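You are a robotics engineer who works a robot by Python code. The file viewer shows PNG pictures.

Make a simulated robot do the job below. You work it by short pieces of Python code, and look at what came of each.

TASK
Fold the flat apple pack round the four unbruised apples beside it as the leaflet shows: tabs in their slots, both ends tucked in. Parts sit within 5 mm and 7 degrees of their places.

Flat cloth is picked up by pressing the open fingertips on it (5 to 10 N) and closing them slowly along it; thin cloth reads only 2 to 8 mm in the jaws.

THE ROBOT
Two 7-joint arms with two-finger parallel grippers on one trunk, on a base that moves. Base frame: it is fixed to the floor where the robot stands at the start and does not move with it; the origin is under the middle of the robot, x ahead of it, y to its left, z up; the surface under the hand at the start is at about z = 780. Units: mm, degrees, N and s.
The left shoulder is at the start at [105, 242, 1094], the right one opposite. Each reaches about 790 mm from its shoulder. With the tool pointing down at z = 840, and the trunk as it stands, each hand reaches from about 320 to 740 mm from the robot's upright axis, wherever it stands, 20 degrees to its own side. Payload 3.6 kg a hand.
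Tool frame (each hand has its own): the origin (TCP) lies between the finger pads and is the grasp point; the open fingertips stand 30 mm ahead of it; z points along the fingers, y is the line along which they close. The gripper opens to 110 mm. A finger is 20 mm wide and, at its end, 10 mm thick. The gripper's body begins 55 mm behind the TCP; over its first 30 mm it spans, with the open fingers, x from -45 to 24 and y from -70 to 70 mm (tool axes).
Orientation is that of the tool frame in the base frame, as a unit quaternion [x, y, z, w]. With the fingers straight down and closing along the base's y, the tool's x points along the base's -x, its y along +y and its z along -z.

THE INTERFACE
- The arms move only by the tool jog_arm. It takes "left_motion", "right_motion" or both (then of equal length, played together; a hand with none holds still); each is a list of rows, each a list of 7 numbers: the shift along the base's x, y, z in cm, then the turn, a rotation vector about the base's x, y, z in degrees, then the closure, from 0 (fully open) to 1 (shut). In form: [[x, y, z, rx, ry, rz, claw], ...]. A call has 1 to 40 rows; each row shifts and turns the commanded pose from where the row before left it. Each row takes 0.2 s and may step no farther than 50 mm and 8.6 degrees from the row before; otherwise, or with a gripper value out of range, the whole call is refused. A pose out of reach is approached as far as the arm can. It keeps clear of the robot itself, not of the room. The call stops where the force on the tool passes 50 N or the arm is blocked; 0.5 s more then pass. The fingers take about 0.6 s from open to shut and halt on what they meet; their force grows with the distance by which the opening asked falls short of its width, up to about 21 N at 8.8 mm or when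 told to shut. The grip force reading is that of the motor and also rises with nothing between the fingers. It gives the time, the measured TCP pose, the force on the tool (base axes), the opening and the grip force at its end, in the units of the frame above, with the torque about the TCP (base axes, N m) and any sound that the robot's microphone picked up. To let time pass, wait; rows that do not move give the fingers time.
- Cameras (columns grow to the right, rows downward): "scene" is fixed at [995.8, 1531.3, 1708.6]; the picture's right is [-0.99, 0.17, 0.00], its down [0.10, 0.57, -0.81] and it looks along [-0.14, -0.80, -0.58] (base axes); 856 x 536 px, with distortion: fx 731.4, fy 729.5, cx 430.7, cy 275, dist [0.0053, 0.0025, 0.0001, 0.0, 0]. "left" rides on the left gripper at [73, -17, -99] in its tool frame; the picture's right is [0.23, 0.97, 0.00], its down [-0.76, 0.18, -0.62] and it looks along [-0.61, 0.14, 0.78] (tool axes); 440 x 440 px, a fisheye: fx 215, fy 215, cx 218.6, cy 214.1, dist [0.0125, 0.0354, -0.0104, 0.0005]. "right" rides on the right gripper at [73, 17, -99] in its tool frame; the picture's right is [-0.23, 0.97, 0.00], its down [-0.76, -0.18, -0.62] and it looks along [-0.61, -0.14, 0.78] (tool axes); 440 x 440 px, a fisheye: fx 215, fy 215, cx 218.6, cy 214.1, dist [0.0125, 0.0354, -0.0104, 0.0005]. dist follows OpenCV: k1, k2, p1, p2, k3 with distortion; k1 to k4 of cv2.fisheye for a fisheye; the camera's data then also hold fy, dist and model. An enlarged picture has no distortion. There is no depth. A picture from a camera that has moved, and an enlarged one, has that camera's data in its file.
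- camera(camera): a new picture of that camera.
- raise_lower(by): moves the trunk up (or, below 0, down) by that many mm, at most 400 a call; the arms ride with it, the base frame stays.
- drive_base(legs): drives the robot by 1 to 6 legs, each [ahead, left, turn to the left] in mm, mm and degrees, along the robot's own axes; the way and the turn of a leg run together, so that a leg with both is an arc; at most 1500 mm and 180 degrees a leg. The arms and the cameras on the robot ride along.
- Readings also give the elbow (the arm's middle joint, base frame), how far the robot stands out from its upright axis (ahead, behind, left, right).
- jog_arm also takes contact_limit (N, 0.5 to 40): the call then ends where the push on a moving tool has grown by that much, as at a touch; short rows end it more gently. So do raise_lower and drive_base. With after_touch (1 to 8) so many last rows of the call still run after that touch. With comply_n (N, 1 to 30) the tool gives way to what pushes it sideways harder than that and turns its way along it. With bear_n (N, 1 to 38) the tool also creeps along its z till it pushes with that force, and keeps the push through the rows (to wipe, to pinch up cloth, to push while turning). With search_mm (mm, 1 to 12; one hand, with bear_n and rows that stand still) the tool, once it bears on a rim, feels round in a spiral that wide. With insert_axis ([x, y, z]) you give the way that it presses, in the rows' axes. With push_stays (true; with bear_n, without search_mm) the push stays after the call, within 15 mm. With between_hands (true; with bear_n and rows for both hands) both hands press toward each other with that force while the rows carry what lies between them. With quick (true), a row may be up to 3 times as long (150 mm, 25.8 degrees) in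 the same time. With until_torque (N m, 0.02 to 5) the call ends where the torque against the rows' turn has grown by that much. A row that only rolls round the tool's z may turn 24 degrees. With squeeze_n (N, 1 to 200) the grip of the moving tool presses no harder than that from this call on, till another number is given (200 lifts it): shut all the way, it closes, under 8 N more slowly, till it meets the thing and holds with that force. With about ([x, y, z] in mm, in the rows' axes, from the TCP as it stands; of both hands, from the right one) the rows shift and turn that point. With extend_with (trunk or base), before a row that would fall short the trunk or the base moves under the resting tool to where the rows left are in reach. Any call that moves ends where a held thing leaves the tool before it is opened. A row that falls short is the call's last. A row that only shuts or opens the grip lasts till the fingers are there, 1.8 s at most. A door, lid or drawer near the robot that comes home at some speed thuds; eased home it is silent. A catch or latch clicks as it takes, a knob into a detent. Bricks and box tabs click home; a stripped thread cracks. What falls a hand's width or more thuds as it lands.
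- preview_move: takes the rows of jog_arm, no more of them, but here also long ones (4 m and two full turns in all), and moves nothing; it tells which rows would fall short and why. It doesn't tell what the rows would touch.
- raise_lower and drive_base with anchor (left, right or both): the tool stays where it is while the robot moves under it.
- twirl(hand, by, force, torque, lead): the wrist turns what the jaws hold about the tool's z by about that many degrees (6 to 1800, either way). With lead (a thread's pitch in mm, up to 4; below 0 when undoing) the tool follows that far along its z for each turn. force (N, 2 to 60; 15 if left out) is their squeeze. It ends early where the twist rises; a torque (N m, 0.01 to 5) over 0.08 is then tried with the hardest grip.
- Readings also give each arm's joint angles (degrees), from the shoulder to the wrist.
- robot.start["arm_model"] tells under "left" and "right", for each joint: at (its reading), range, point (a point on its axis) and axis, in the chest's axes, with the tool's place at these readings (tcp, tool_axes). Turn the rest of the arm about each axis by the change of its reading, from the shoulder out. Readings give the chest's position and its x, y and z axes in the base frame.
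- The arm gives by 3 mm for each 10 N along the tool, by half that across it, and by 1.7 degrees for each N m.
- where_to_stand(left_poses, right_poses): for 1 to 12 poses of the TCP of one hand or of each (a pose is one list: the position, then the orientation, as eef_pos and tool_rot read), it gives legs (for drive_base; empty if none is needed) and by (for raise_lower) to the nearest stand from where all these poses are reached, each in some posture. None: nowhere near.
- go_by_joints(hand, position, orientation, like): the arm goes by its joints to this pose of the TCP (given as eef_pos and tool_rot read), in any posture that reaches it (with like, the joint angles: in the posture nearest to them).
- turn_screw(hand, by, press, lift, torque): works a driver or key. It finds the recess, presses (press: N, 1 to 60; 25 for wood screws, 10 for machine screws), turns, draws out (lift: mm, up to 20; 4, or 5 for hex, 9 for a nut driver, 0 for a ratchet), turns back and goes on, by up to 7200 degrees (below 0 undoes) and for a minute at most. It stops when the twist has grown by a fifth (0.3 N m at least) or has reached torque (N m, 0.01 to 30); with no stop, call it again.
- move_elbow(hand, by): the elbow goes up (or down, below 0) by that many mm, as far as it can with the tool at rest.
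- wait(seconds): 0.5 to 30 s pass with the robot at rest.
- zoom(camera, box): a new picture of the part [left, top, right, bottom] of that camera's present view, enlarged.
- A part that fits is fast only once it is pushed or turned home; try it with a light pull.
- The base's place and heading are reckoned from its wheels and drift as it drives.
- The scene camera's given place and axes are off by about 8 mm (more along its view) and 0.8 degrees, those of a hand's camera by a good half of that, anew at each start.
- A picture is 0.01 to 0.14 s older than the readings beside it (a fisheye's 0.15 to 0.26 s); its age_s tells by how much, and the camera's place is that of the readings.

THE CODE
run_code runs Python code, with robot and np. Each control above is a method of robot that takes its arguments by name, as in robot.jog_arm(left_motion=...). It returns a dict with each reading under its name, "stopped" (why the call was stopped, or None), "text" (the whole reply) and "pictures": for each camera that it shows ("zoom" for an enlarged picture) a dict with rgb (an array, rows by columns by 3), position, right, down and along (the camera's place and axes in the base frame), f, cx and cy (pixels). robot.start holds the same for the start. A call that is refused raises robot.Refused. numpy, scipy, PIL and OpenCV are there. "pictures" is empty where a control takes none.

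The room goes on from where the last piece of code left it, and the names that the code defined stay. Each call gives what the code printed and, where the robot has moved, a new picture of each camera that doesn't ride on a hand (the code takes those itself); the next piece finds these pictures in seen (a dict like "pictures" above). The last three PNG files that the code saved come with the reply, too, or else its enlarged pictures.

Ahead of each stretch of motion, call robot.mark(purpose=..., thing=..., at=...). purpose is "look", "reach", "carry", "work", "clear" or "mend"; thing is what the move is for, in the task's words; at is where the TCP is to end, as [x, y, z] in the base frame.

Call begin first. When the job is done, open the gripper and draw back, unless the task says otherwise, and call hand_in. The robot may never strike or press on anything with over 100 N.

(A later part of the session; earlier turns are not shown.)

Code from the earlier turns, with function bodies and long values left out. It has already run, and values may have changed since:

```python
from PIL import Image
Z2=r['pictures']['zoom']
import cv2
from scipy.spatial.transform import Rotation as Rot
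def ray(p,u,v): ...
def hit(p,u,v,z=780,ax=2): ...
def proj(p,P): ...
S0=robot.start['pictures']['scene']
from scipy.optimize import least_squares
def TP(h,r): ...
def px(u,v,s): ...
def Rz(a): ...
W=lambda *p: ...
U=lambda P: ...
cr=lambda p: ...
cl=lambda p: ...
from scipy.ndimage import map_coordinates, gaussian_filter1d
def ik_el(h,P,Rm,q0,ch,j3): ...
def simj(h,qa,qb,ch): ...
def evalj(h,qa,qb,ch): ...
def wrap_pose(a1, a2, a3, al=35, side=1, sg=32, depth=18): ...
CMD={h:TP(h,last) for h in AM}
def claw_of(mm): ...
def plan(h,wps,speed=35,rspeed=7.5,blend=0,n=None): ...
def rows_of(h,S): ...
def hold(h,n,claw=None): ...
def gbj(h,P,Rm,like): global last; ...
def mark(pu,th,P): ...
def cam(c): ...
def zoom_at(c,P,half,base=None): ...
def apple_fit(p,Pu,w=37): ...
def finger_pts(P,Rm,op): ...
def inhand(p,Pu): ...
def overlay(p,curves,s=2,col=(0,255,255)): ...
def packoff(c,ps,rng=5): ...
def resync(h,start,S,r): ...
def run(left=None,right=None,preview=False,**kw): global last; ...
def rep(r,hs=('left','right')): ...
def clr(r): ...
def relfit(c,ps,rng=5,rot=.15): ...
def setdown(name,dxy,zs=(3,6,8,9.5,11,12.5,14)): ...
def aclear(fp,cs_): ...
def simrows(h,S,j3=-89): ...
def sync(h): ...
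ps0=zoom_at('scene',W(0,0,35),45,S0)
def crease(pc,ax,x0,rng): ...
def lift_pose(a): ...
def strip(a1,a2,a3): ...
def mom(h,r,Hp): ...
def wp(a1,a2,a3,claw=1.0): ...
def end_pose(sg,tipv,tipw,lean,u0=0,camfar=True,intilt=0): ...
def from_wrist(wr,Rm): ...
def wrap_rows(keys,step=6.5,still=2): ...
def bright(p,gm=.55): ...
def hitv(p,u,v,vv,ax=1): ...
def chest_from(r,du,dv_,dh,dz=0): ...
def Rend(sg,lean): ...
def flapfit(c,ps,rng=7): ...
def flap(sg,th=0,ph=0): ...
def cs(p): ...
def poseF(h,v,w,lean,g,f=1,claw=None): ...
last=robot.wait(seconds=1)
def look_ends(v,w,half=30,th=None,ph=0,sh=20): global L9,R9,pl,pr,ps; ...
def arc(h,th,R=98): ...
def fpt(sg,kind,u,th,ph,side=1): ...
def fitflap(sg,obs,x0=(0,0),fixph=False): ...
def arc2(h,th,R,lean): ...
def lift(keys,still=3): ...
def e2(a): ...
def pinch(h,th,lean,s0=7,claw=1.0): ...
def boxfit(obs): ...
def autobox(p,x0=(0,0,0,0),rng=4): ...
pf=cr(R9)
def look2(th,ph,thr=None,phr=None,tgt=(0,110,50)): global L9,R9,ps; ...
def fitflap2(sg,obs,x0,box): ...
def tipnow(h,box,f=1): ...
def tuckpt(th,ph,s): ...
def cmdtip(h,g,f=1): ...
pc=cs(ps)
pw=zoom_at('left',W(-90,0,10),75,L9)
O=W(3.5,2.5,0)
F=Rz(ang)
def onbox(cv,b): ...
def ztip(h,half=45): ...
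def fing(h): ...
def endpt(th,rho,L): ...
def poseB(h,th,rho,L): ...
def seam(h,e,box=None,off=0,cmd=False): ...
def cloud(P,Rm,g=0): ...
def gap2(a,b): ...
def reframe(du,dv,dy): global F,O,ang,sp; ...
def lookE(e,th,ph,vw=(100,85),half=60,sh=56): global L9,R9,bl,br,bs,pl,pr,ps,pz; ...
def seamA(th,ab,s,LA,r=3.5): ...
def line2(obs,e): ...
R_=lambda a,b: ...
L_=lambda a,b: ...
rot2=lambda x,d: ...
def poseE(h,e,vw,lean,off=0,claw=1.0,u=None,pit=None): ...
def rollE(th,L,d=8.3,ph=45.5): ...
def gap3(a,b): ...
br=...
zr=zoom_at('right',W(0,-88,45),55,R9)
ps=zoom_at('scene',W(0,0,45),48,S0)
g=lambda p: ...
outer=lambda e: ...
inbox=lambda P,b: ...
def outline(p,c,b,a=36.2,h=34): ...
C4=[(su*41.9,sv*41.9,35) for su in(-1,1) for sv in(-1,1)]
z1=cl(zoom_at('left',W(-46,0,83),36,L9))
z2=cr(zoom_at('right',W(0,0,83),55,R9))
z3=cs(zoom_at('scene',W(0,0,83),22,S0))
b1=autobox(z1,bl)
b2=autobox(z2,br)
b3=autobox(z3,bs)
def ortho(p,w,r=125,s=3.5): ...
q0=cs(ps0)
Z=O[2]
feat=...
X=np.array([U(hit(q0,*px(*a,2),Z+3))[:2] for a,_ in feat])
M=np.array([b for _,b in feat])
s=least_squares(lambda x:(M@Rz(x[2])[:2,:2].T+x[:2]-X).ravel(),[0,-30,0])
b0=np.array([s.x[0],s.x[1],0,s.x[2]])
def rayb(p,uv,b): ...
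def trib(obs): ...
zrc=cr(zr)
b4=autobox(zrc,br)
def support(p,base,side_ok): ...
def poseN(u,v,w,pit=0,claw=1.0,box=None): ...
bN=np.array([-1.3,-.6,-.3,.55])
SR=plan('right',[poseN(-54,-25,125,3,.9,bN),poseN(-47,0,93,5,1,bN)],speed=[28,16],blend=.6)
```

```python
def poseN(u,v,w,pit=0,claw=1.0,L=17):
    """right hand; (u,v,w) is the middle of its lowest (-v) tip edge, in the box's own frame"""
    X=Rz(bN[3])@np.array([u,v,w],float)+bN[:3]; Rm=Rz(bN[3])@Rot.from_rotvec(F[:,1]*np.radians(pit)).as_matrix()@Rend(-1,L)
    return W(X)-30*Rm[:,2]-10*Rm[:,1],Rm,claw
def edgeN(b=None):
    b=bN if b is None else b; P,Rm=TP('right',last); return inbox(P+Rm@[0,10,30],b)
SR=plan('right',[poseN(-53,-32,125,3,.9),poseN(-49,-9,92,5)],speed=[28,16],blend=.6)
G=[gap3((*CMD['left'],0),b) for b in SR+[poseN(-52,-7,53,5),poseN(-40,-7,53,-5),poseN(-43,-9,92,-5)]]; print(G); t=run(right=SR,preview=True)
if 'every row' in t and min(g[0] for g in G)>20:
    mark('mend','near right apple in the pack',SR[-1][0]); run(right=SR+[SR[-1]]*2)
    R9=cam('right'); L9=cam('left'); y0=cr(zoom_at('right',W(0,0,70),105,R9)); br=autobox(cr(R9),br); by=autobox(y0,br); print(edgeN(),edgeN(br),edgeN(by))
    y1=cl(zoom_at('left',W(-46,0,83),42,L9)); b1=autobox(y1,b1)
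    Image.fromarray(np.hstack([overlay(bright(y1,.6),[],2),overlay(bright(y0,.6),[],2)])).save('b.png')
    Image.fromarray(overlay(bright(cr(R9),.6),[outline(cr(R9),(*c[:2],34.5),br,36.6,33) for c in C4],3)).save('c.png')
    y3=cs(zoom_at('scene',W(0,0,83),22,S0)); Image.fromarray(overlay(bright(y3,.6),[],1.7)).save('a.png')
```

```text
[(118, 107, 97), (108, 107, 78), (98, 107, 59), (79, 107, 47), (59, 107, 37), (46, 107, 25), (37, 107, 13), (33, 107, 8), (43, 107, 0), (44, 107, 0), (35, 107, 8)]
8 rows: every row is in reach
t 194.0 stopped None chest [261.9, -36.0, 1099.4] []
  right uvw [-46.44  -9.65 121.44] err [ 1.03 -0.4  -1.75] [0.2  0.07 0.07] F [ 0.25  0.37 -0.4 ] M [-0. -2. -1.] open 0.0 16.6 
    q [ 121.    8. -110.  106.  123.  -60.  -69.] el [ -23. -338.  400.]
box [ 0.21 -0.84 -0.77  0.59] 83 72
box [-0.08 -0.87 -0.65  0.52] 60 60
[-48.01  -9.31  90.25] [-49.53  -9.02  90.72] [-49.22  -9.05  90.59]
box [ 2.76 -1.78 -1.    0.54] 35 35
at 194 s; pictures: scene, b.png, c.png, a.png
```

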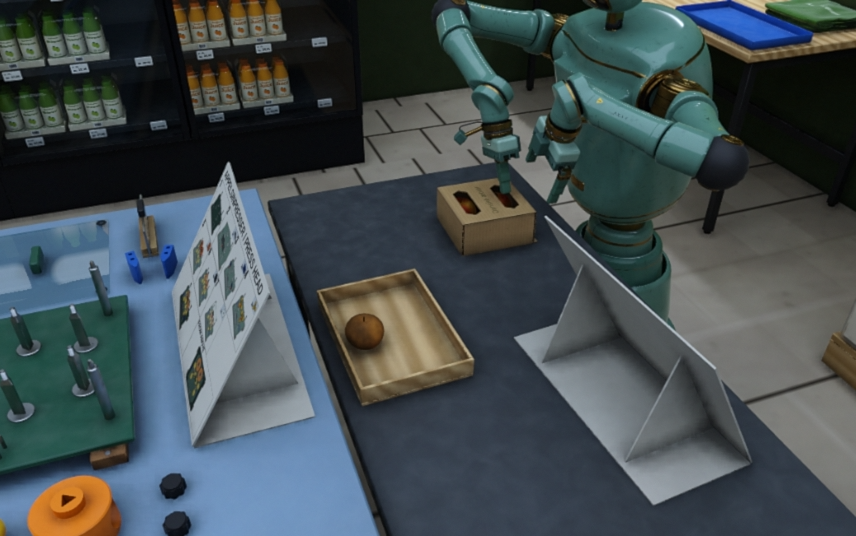

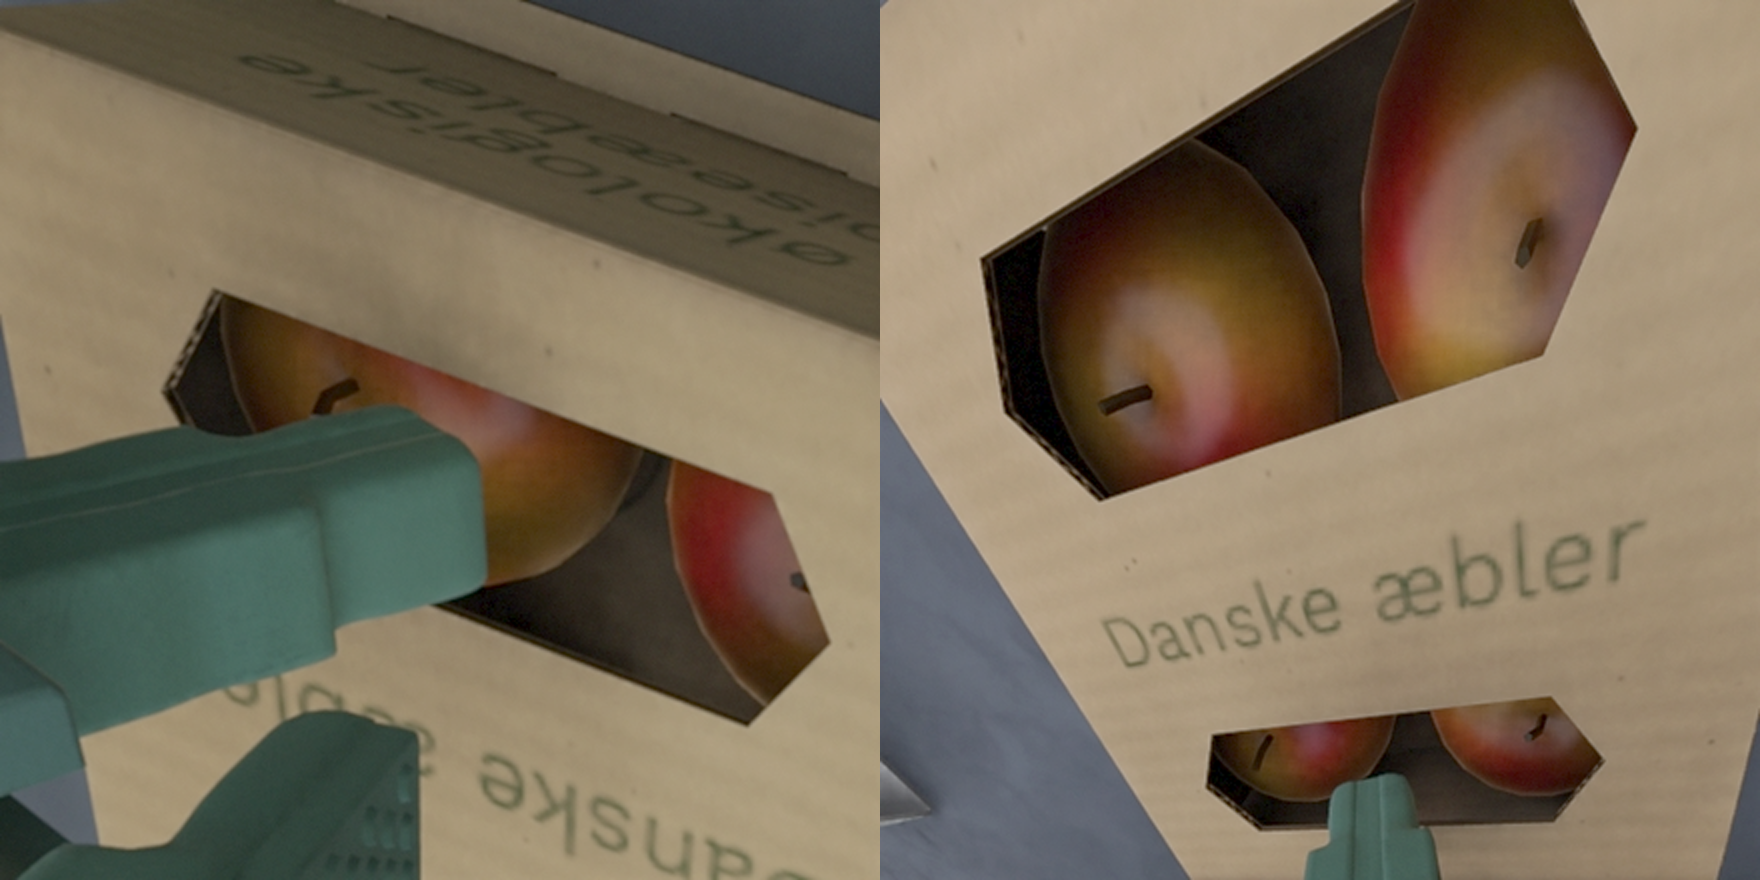

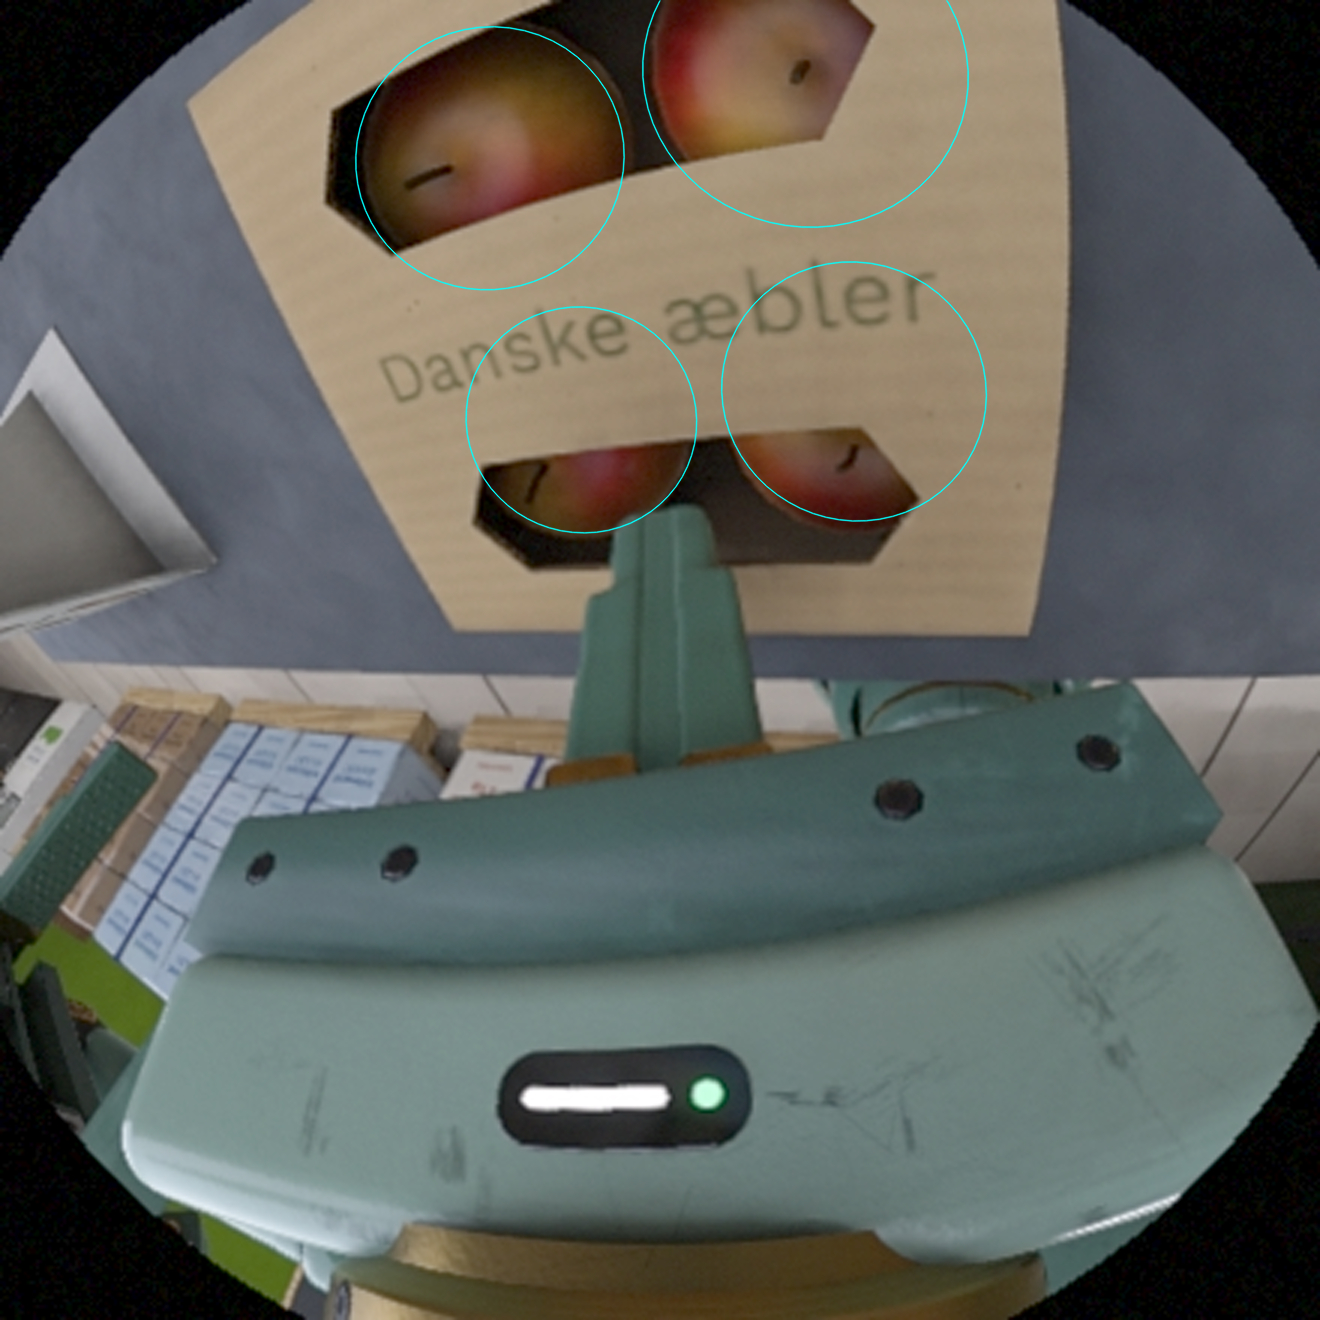

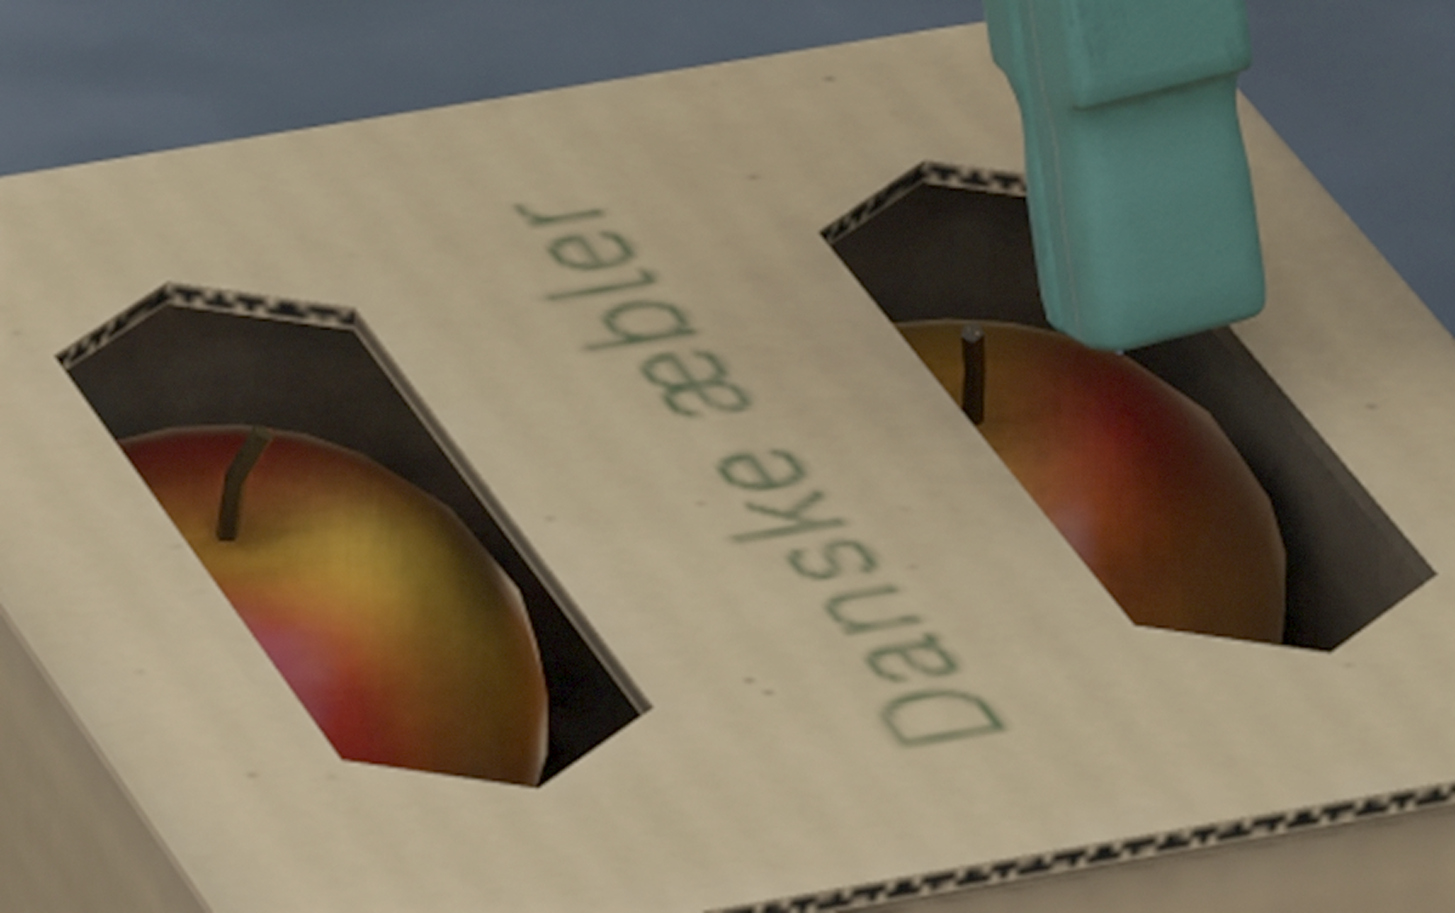

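```python
HB=np.radians([-90,-70,-55,-45,-30,-15,0,15,25,35,45,55,70,90]); HH=np.array([32,35,36.2,36.6,36.5,36.5,36.5,36.6,36.3,35.3,34.2,33.1,31.4,28.5])
hs=lambda n:np.interp(np.arcsin(np.clip(n[...,2],-1,1)),HB,HH)
def perp(d,n=180):
    a=np.cross(d,[1.,0,0]); a/=np.linalg.norm(a); t=np.linspace(0,2*np.pi,n,endpoint=False)[:,None]; return np.cos(t)*a+np.sin(t)*np.cross(d,a)
def sd(o,d,c):
    N=perp(d); return (N@(o-c)-hs(N)).max()
def inwin(o,d,m=1.2):
    for w in(83,80):
        x=o+d*(w-o[2])/d[2]; a=abs(abs(x[0])-46.1)
        if a>17.7-m or abs(x[1])>57.7-a*11.9/17.7-1.2*m: return False
    return True
def edges(p,b,k,Cs):
    im=cv2.GaussianBlur(p['rgb'].astype(np.float32),(0,0),.7); sat=(im[...,0]-im[...,2])/(im[...,0]+im[...,2]+12)
    o=Rz(-b[3])@(U(p['position'])-b[:3]); c=Cs[k]; d0=(c-o)/np.linalg.norm(c-o); out=[]; nm=lambda x:x/np.linalg.norm(x)
    for e in perp(d0,72):
        r=36
        for _ in range(2): r-=sd(o,nm(c+r*e-o),c)
        ds=[nm(c+(r+x)*e-o) for x in(-3.5,3.5)]
        if not all(inwin(o,x) for x in ds) or min(sd(o,x,Cs[j]) for x in ds for j in range(4) if j!=k)<.5: continue
        rs=r+np.arange(-3.5,3.51,.1); Pw=O+((c+rs[:,None]*e)@Rz(b[3]).T+b[:3])@F.T; uv=proj(p,Pw)
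        if uv.min()<1 or uv[:,0].max()>im.shape[1]-2 or uv[:,1].max()>im.shape[0]-2: continue
        s_=map_coordinates(sat,[uv[:,1],uv[:,0]],order=1); hi,lo=s_[:8].mean(),s_[-8:].mean()
        if hi-lo<.12: continue
        i=np.where(s_>lo+.25*(hi-lo))[0][-1]
        if i<len(rs)-6: out.append((o,nm(c+rs[i]*e-o)))
    return out
def fit4(views,Cs,ks=range(4)):
    Cs=[np.array(c,float) for c in Cs]
    for k in ks:
        for it in range(2):
            Es=[edges(p,b,k,Cs) for p,b in views]; E=sum(Es,[])
            s=least_squares(lambda x:np.array([sd(o,d,np.array([x[0],x[1],35]))-x[2] for o,d in E]+[x[2]*1.5]),[*Cs[k][:2],0],loss='soft_l1',f_scale=.5); Cs[k][:2]=s.x[:2]
        off=Cs[k][:2]-np.array(C4[k][:2]); print(['near right','near left','far right','far left'][k],'offset',off,round(np.linalg.norm(off),1),'dr',round(s.x[2],2),[len(e) for e in Es],'rms',round(np.sqrt((s.fun**2).mean()),2))
    return Cs
Cs=[(-47.5,-41.1,35),(-43.5,43.5,35),(44,-42,35),(42,39.5,35)]
y2=cr(zoom_at('right',W(-46,0,83),80,R9)); b5=autobox(y2,br)
Cs=fit4([(z1,autobox(z1,b1)),(z2,b2),(z3,b3),(y0,by),(y2,b5)],Cs)
for nm,uv in(('far left',(1148,393)),('far right',(1537,225)),('near right',(1543,717))): print(nm,inbox(hit(y0,*R_(*uv),Z+58.5+by[2]),by))
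P,Rm=TP('right',last)
print('finger seam by left cam & scene',trib([rayb(y1,L_(429,424),b1),rayb(y3,px(1243,250,1.7),b3)]))
Image.fromarray(np.hstack([overlay(bright(y1,.6),onbox([[inbox(W(x),br) for x in c] for c in fing('right')],b1),2),cv2.resize(overlay(bright(y3,.6),onbox([[inbox(W(x),br) for x in c] for c in fing('right')],b3),2)[:600,-600:],(880,880))])).save('a.png')
```

```text
box [ 0.15 -0.89 -0.86  0.62] 30 27
box [ 2.79 -2.33 -1.43  0.43] 33 33
near right offset [-5.09  0.76] 5.1 dr -0.19 [22, 5, 21, 17, 17] rms 0.42
near left offset [-4.15  2.11] 4.7 dr -0.62 [11, 14, 0, 24, 25] rms 0.55
far right offset [ 0.64 -1.53] 1.7 dr -0.56 [0, 6, 14, 14, 0] rms 0.3
far left offset [ 0.63 -3.18] 3.2 dr 0.15 [0, 17, 0, 24, 0] rms 0.41
far left [42.28 39.29 58.5 ]
far right [ 43.47 -44.25  58.5 ]
near right [-46.18 -42.64  58.5 ]
finger seam by left cam & scene (array([-61.13,  -1.12,  97.6 ]), [1.41, 1.41])
at 194 s; pictures: a.png
```

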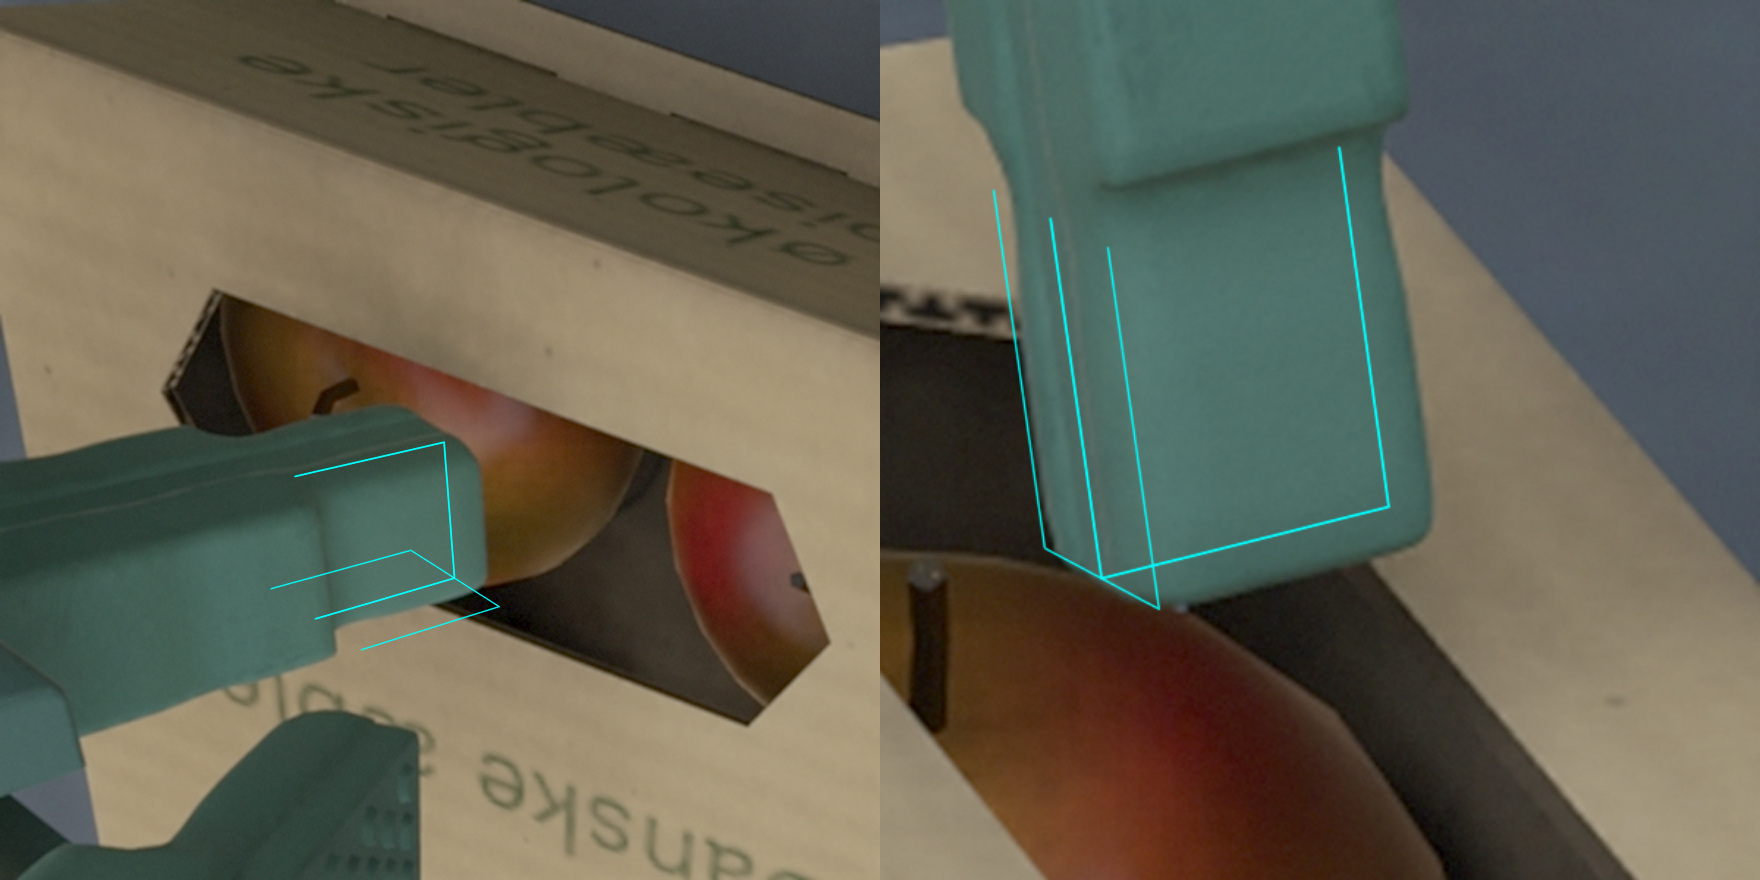

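```python
bN=np.array([.7,-.85,-.5,.55]); Cs0=[c.copy() for c in Cs]; y3_0=y3
SR=plan('right',[poseN(-51,-7.5,72,5),poseN(-52.3,-6.3,51.8,5),poseN(-52.3,-11.2,52,5)],speed=[5,5,2.5],blend=.3)
mark('mend','near right apple in the pack',SR[-1][0]); run(right=SR+[SR[-1]]*2,contact_limit=6)
def lookN(ks=(0,1)):
    global R9,y1,y2,y3,br,b5,Cs
    R9=cam('right'); br=autobox(cr(R9),br); y2=cr(zoom_at('right',W(-46,0,75),95,R9)); b5=autobox(y2,br)
    y1=cl(zoom_at('left',W(-46,0,83),42,L9)); y3=cs(zoom_at('scene',W(0,0,83),22,S0))
    print('edge',edgeN(),edgeN(br),'F',F.T@last.get('right_mean force',last['right_ft_force']))
    Image.fromarray(np.hstack([overlay(bright(y1,.6),[outline(y1,(*c[:2],34.5),b1,36.6,33) for c in Cs0[:2]],2),overlay(bright(y2,.6),[outline(y2,(*c[:2],34.5),b5,36.6,33) for c in Cs0[:2]],2)])).save('b.png')
    Image.fromarray(overlay(bright(y3,.6),[],1.7)).save('a.png')
lookN()
```

```text
t 197.0 stopped None chest [261.1, -35.8, 1099.2] []
  right uvw [-47.42 -11.85  82.64] err [ 1.32 -0.11 -0.35] [0.2  0.07 0.07] F [ 0.72  0.92 -0.5 ] M [-2.  0. -3.] open 0.0 16.5 
    q [ 118.    7. -114.  106.  116.  -56.  -68.] el [ -24. -333.  381.]
box [-0.25 -0.22 -0.3   0.6 ] 65 63
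box [-0.01 -0.58 -0.01  0.55] 19 19
edge [-51.02 -11.22  51.65] [-50.09 -11.82  51.44] F [-0.4  -0.02 -0.07]
at 197 s; pictures: scene, b.png, a.png
```

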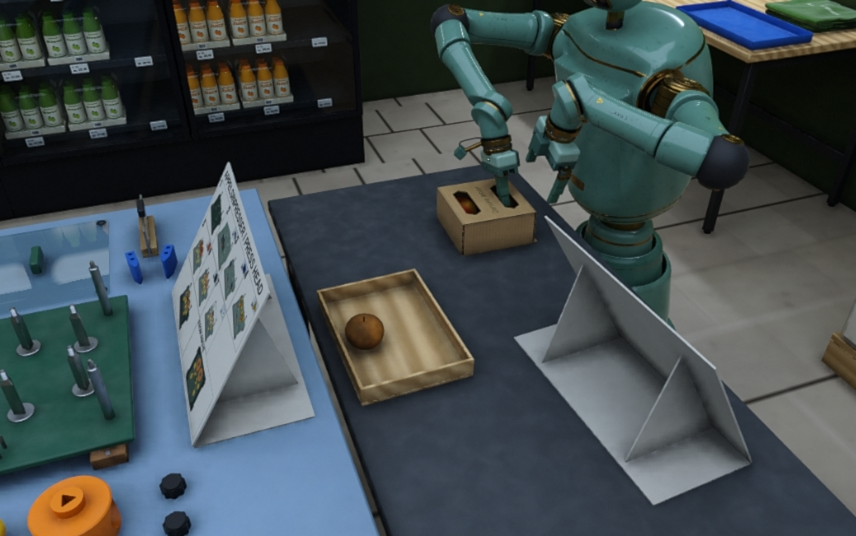

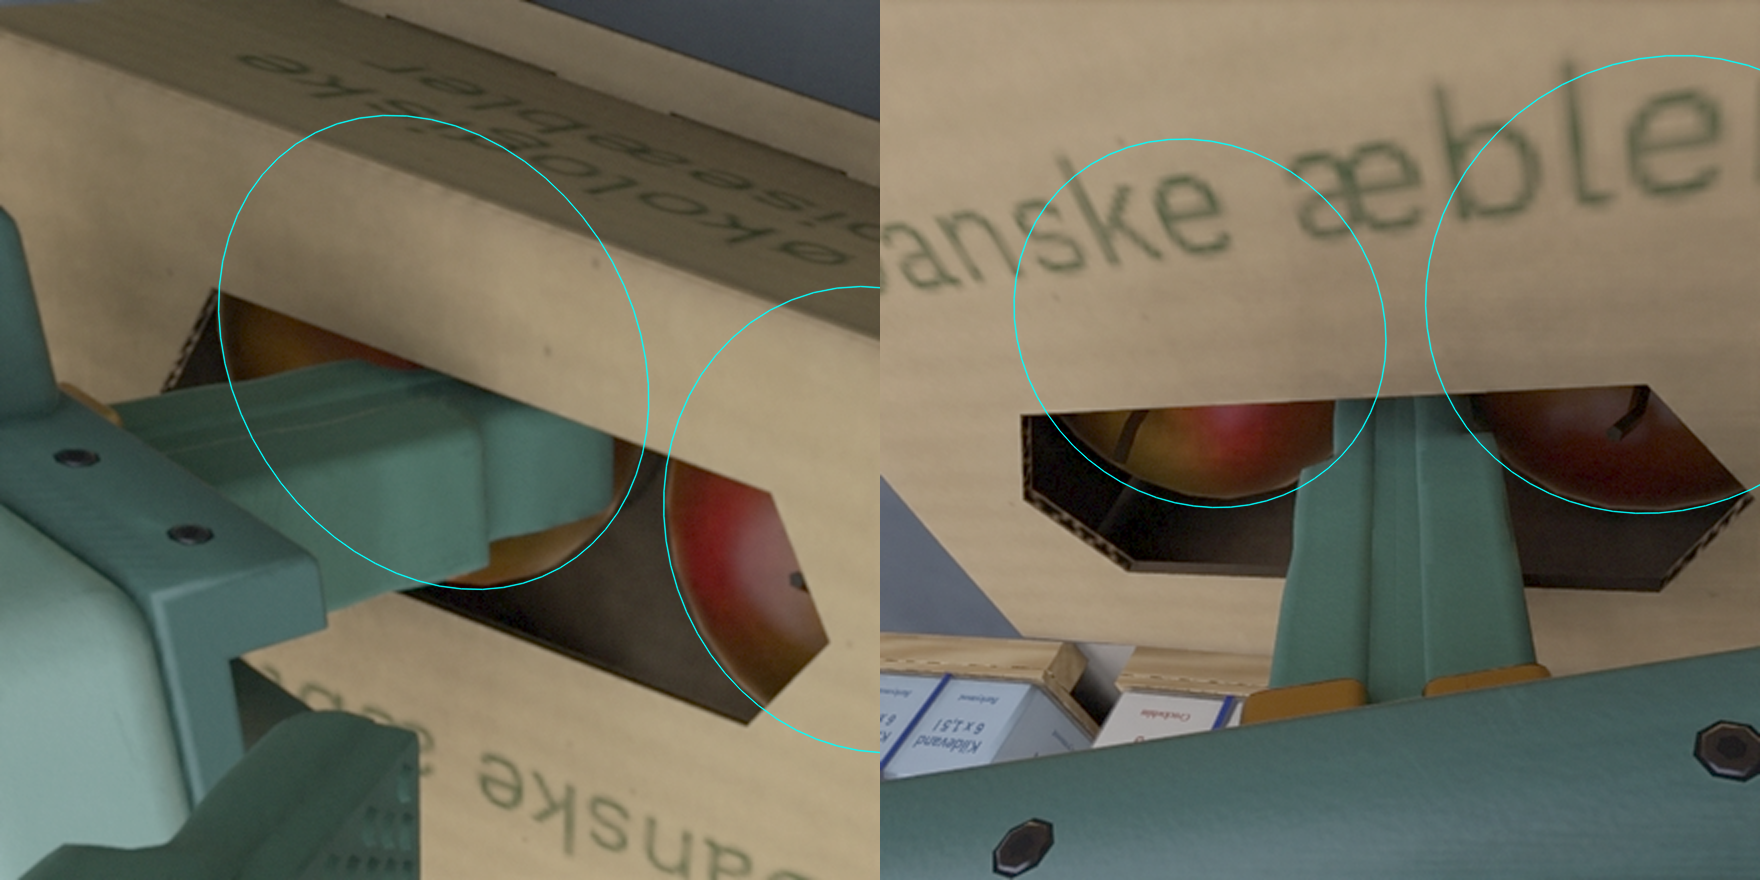

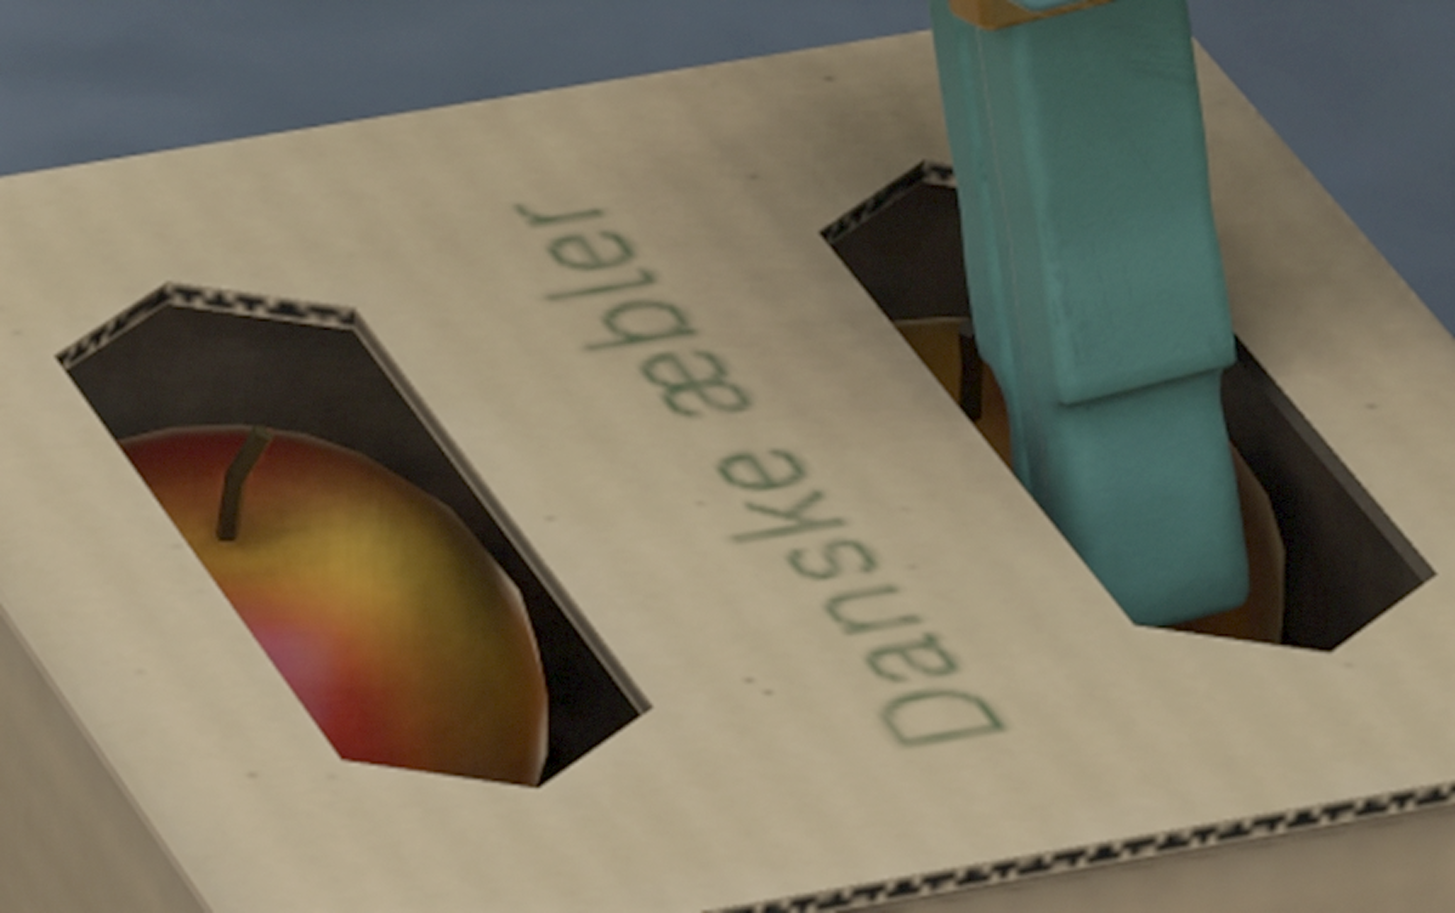

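```python
f=np.cumsum([.4,1,1,1,1,.6]); f/=f[-1]
SR=[poseN(-52.3+12.3*a,-12.3-.5*a,52.2,5-11*a) for a in f]
mark('mend','near right apple in the pack',SR[-1][0]); run(right=SR+[SR[-1]]*2,contact_limit=6)
lookN()
```

```text
t 198.8 stopped None chest [261.1, -35.7, 1099.2] []
  right uvw [-40.04 -13.2   81.64] err [ 2.45  0.07 -1.5 ] [0.02 0.16 0.08] F [0.26 0.47 2.  ] M [-0. -1. -3.] open 0.0 16.9 
    q [ 122.    4. -117.  111.  101.  -53.  -56.] el [ -29. -320.  399.]
box [ 0.04 -0.7  -1.85  0.5 ] 75 66
box [ 0.15 -1.08 -1.73  0.13] 22 21
edge [-37.64 -12.73  50.69] [-36.96 -12.92  52.04] F [-0.14  1.14  0.87]
at 199 s; pictures: scene, b.png, a.png
```

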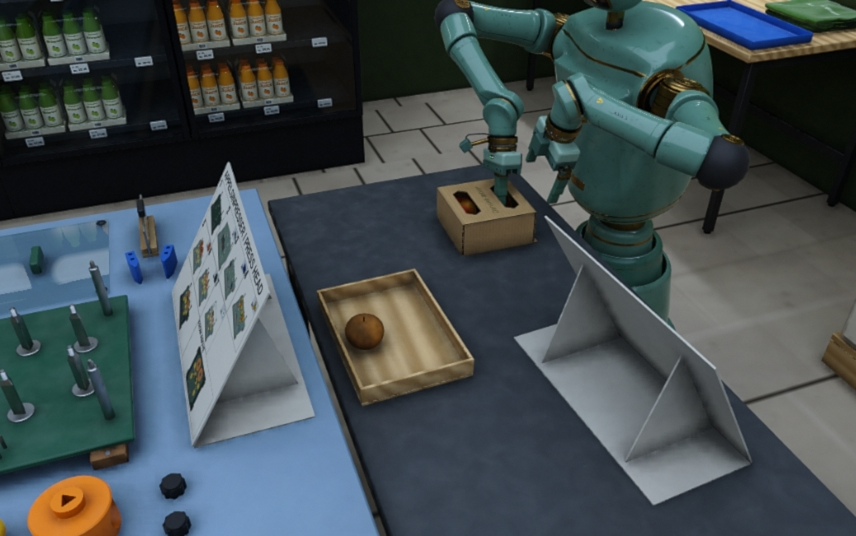

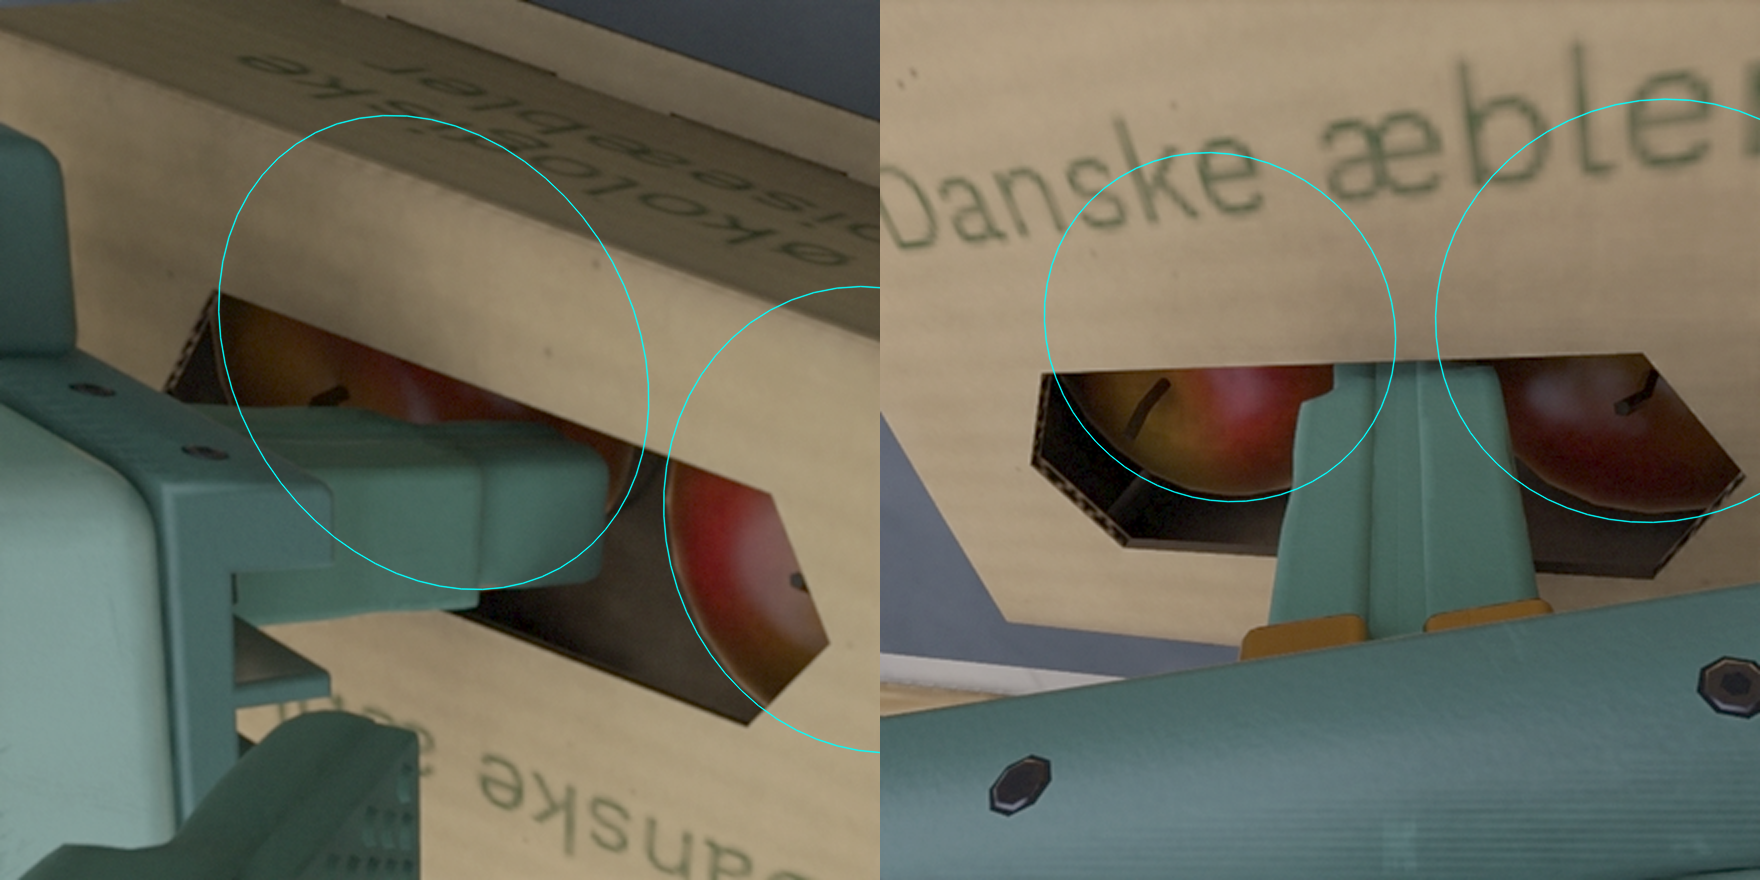

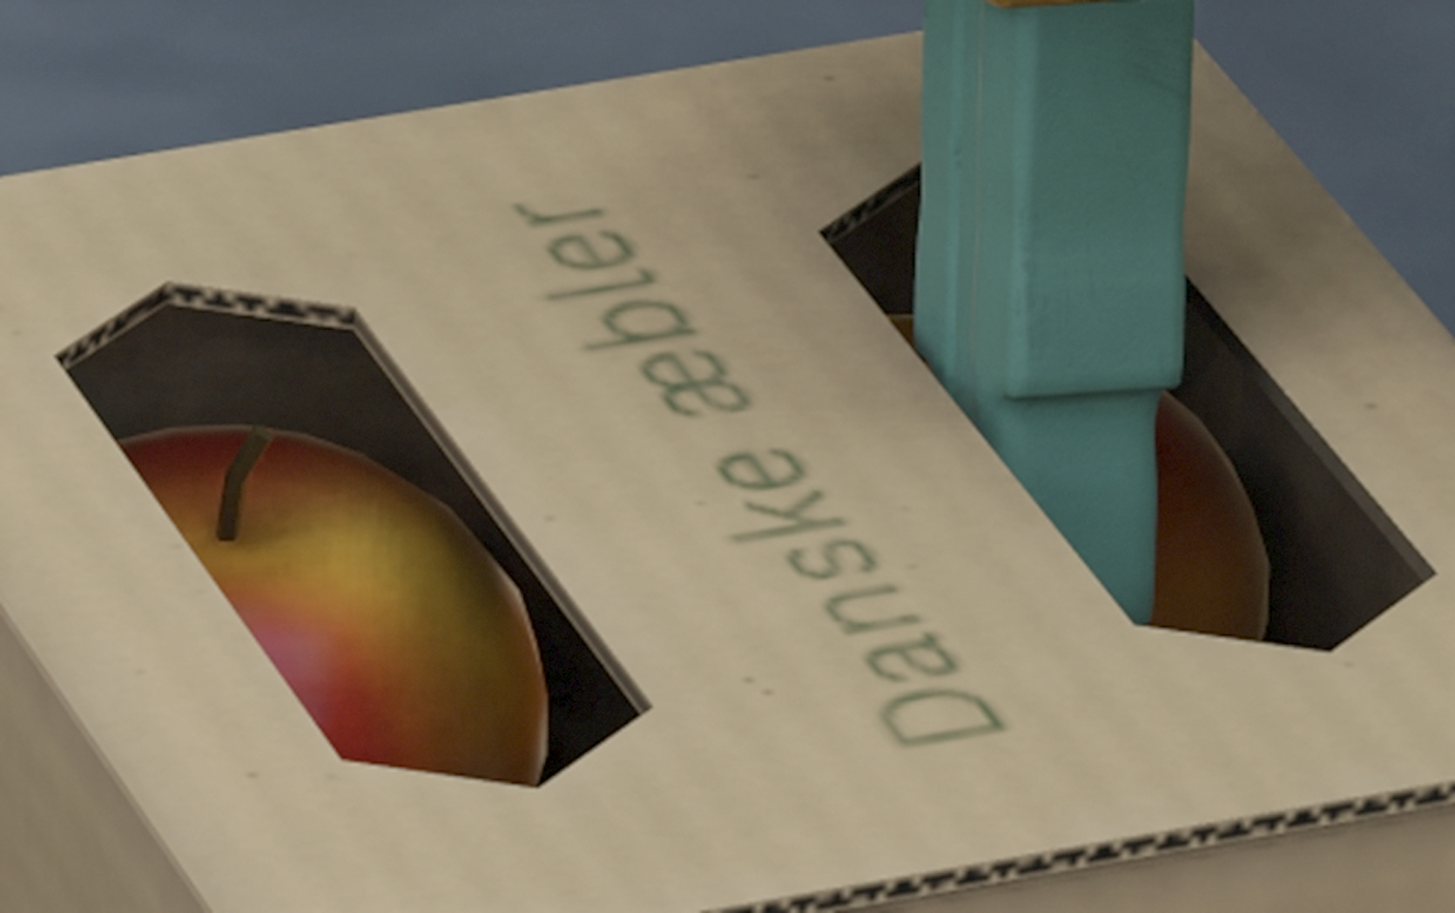

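```python
SR=plan('right',[poseN(-40.5,-7,54,-5.5),poseN(-54,-6.5,52,6)],speed=[3.5,5],rspeed=4,blend=.25)
mark('mend','near left apple in the pack',SR[-1][0]); run(right=SR+[SR[-1]]*2,contact_limit=6)
lookN()
Cs=fit4([(y1,b1),(y3,b3),(y2,b5)],Cs,(0,1))
```

```text
t 200.6 stopped None chest [261.3, -35.2, 1100.8] []
  right uvw [-48.1   -6.11  81.74] err [ 1.84  0.93 -1.2 ] [0.15 0.13 0.  ] F [ 0.19 -0.12  0.1 ] M [-2.  2. -3.] open 0.0 16.4 
    q [ 118.    6. -114.  104.  119.  -56.  -70.] el [ -18. -326.  379.]
box [-1.42 -0.63 -0.74  0.51] 61 61
box [-1.14 -0.87 -0.5   0.45] 18 18
edge [-52.22  -5.5   50.81] [-50.1   -5.78  51.04] F [-0.33 -0.17  0.31]
near right offset [-3.22 -1.18] 3.4 dr -0.13 [4, 3, 16] rms 0.68
near left offset [-4.    1.81] 4.4 dr -1.08 [12, 0, 16] rms 1.05
at 201 s; pictures: scene, b.png, a.png
```

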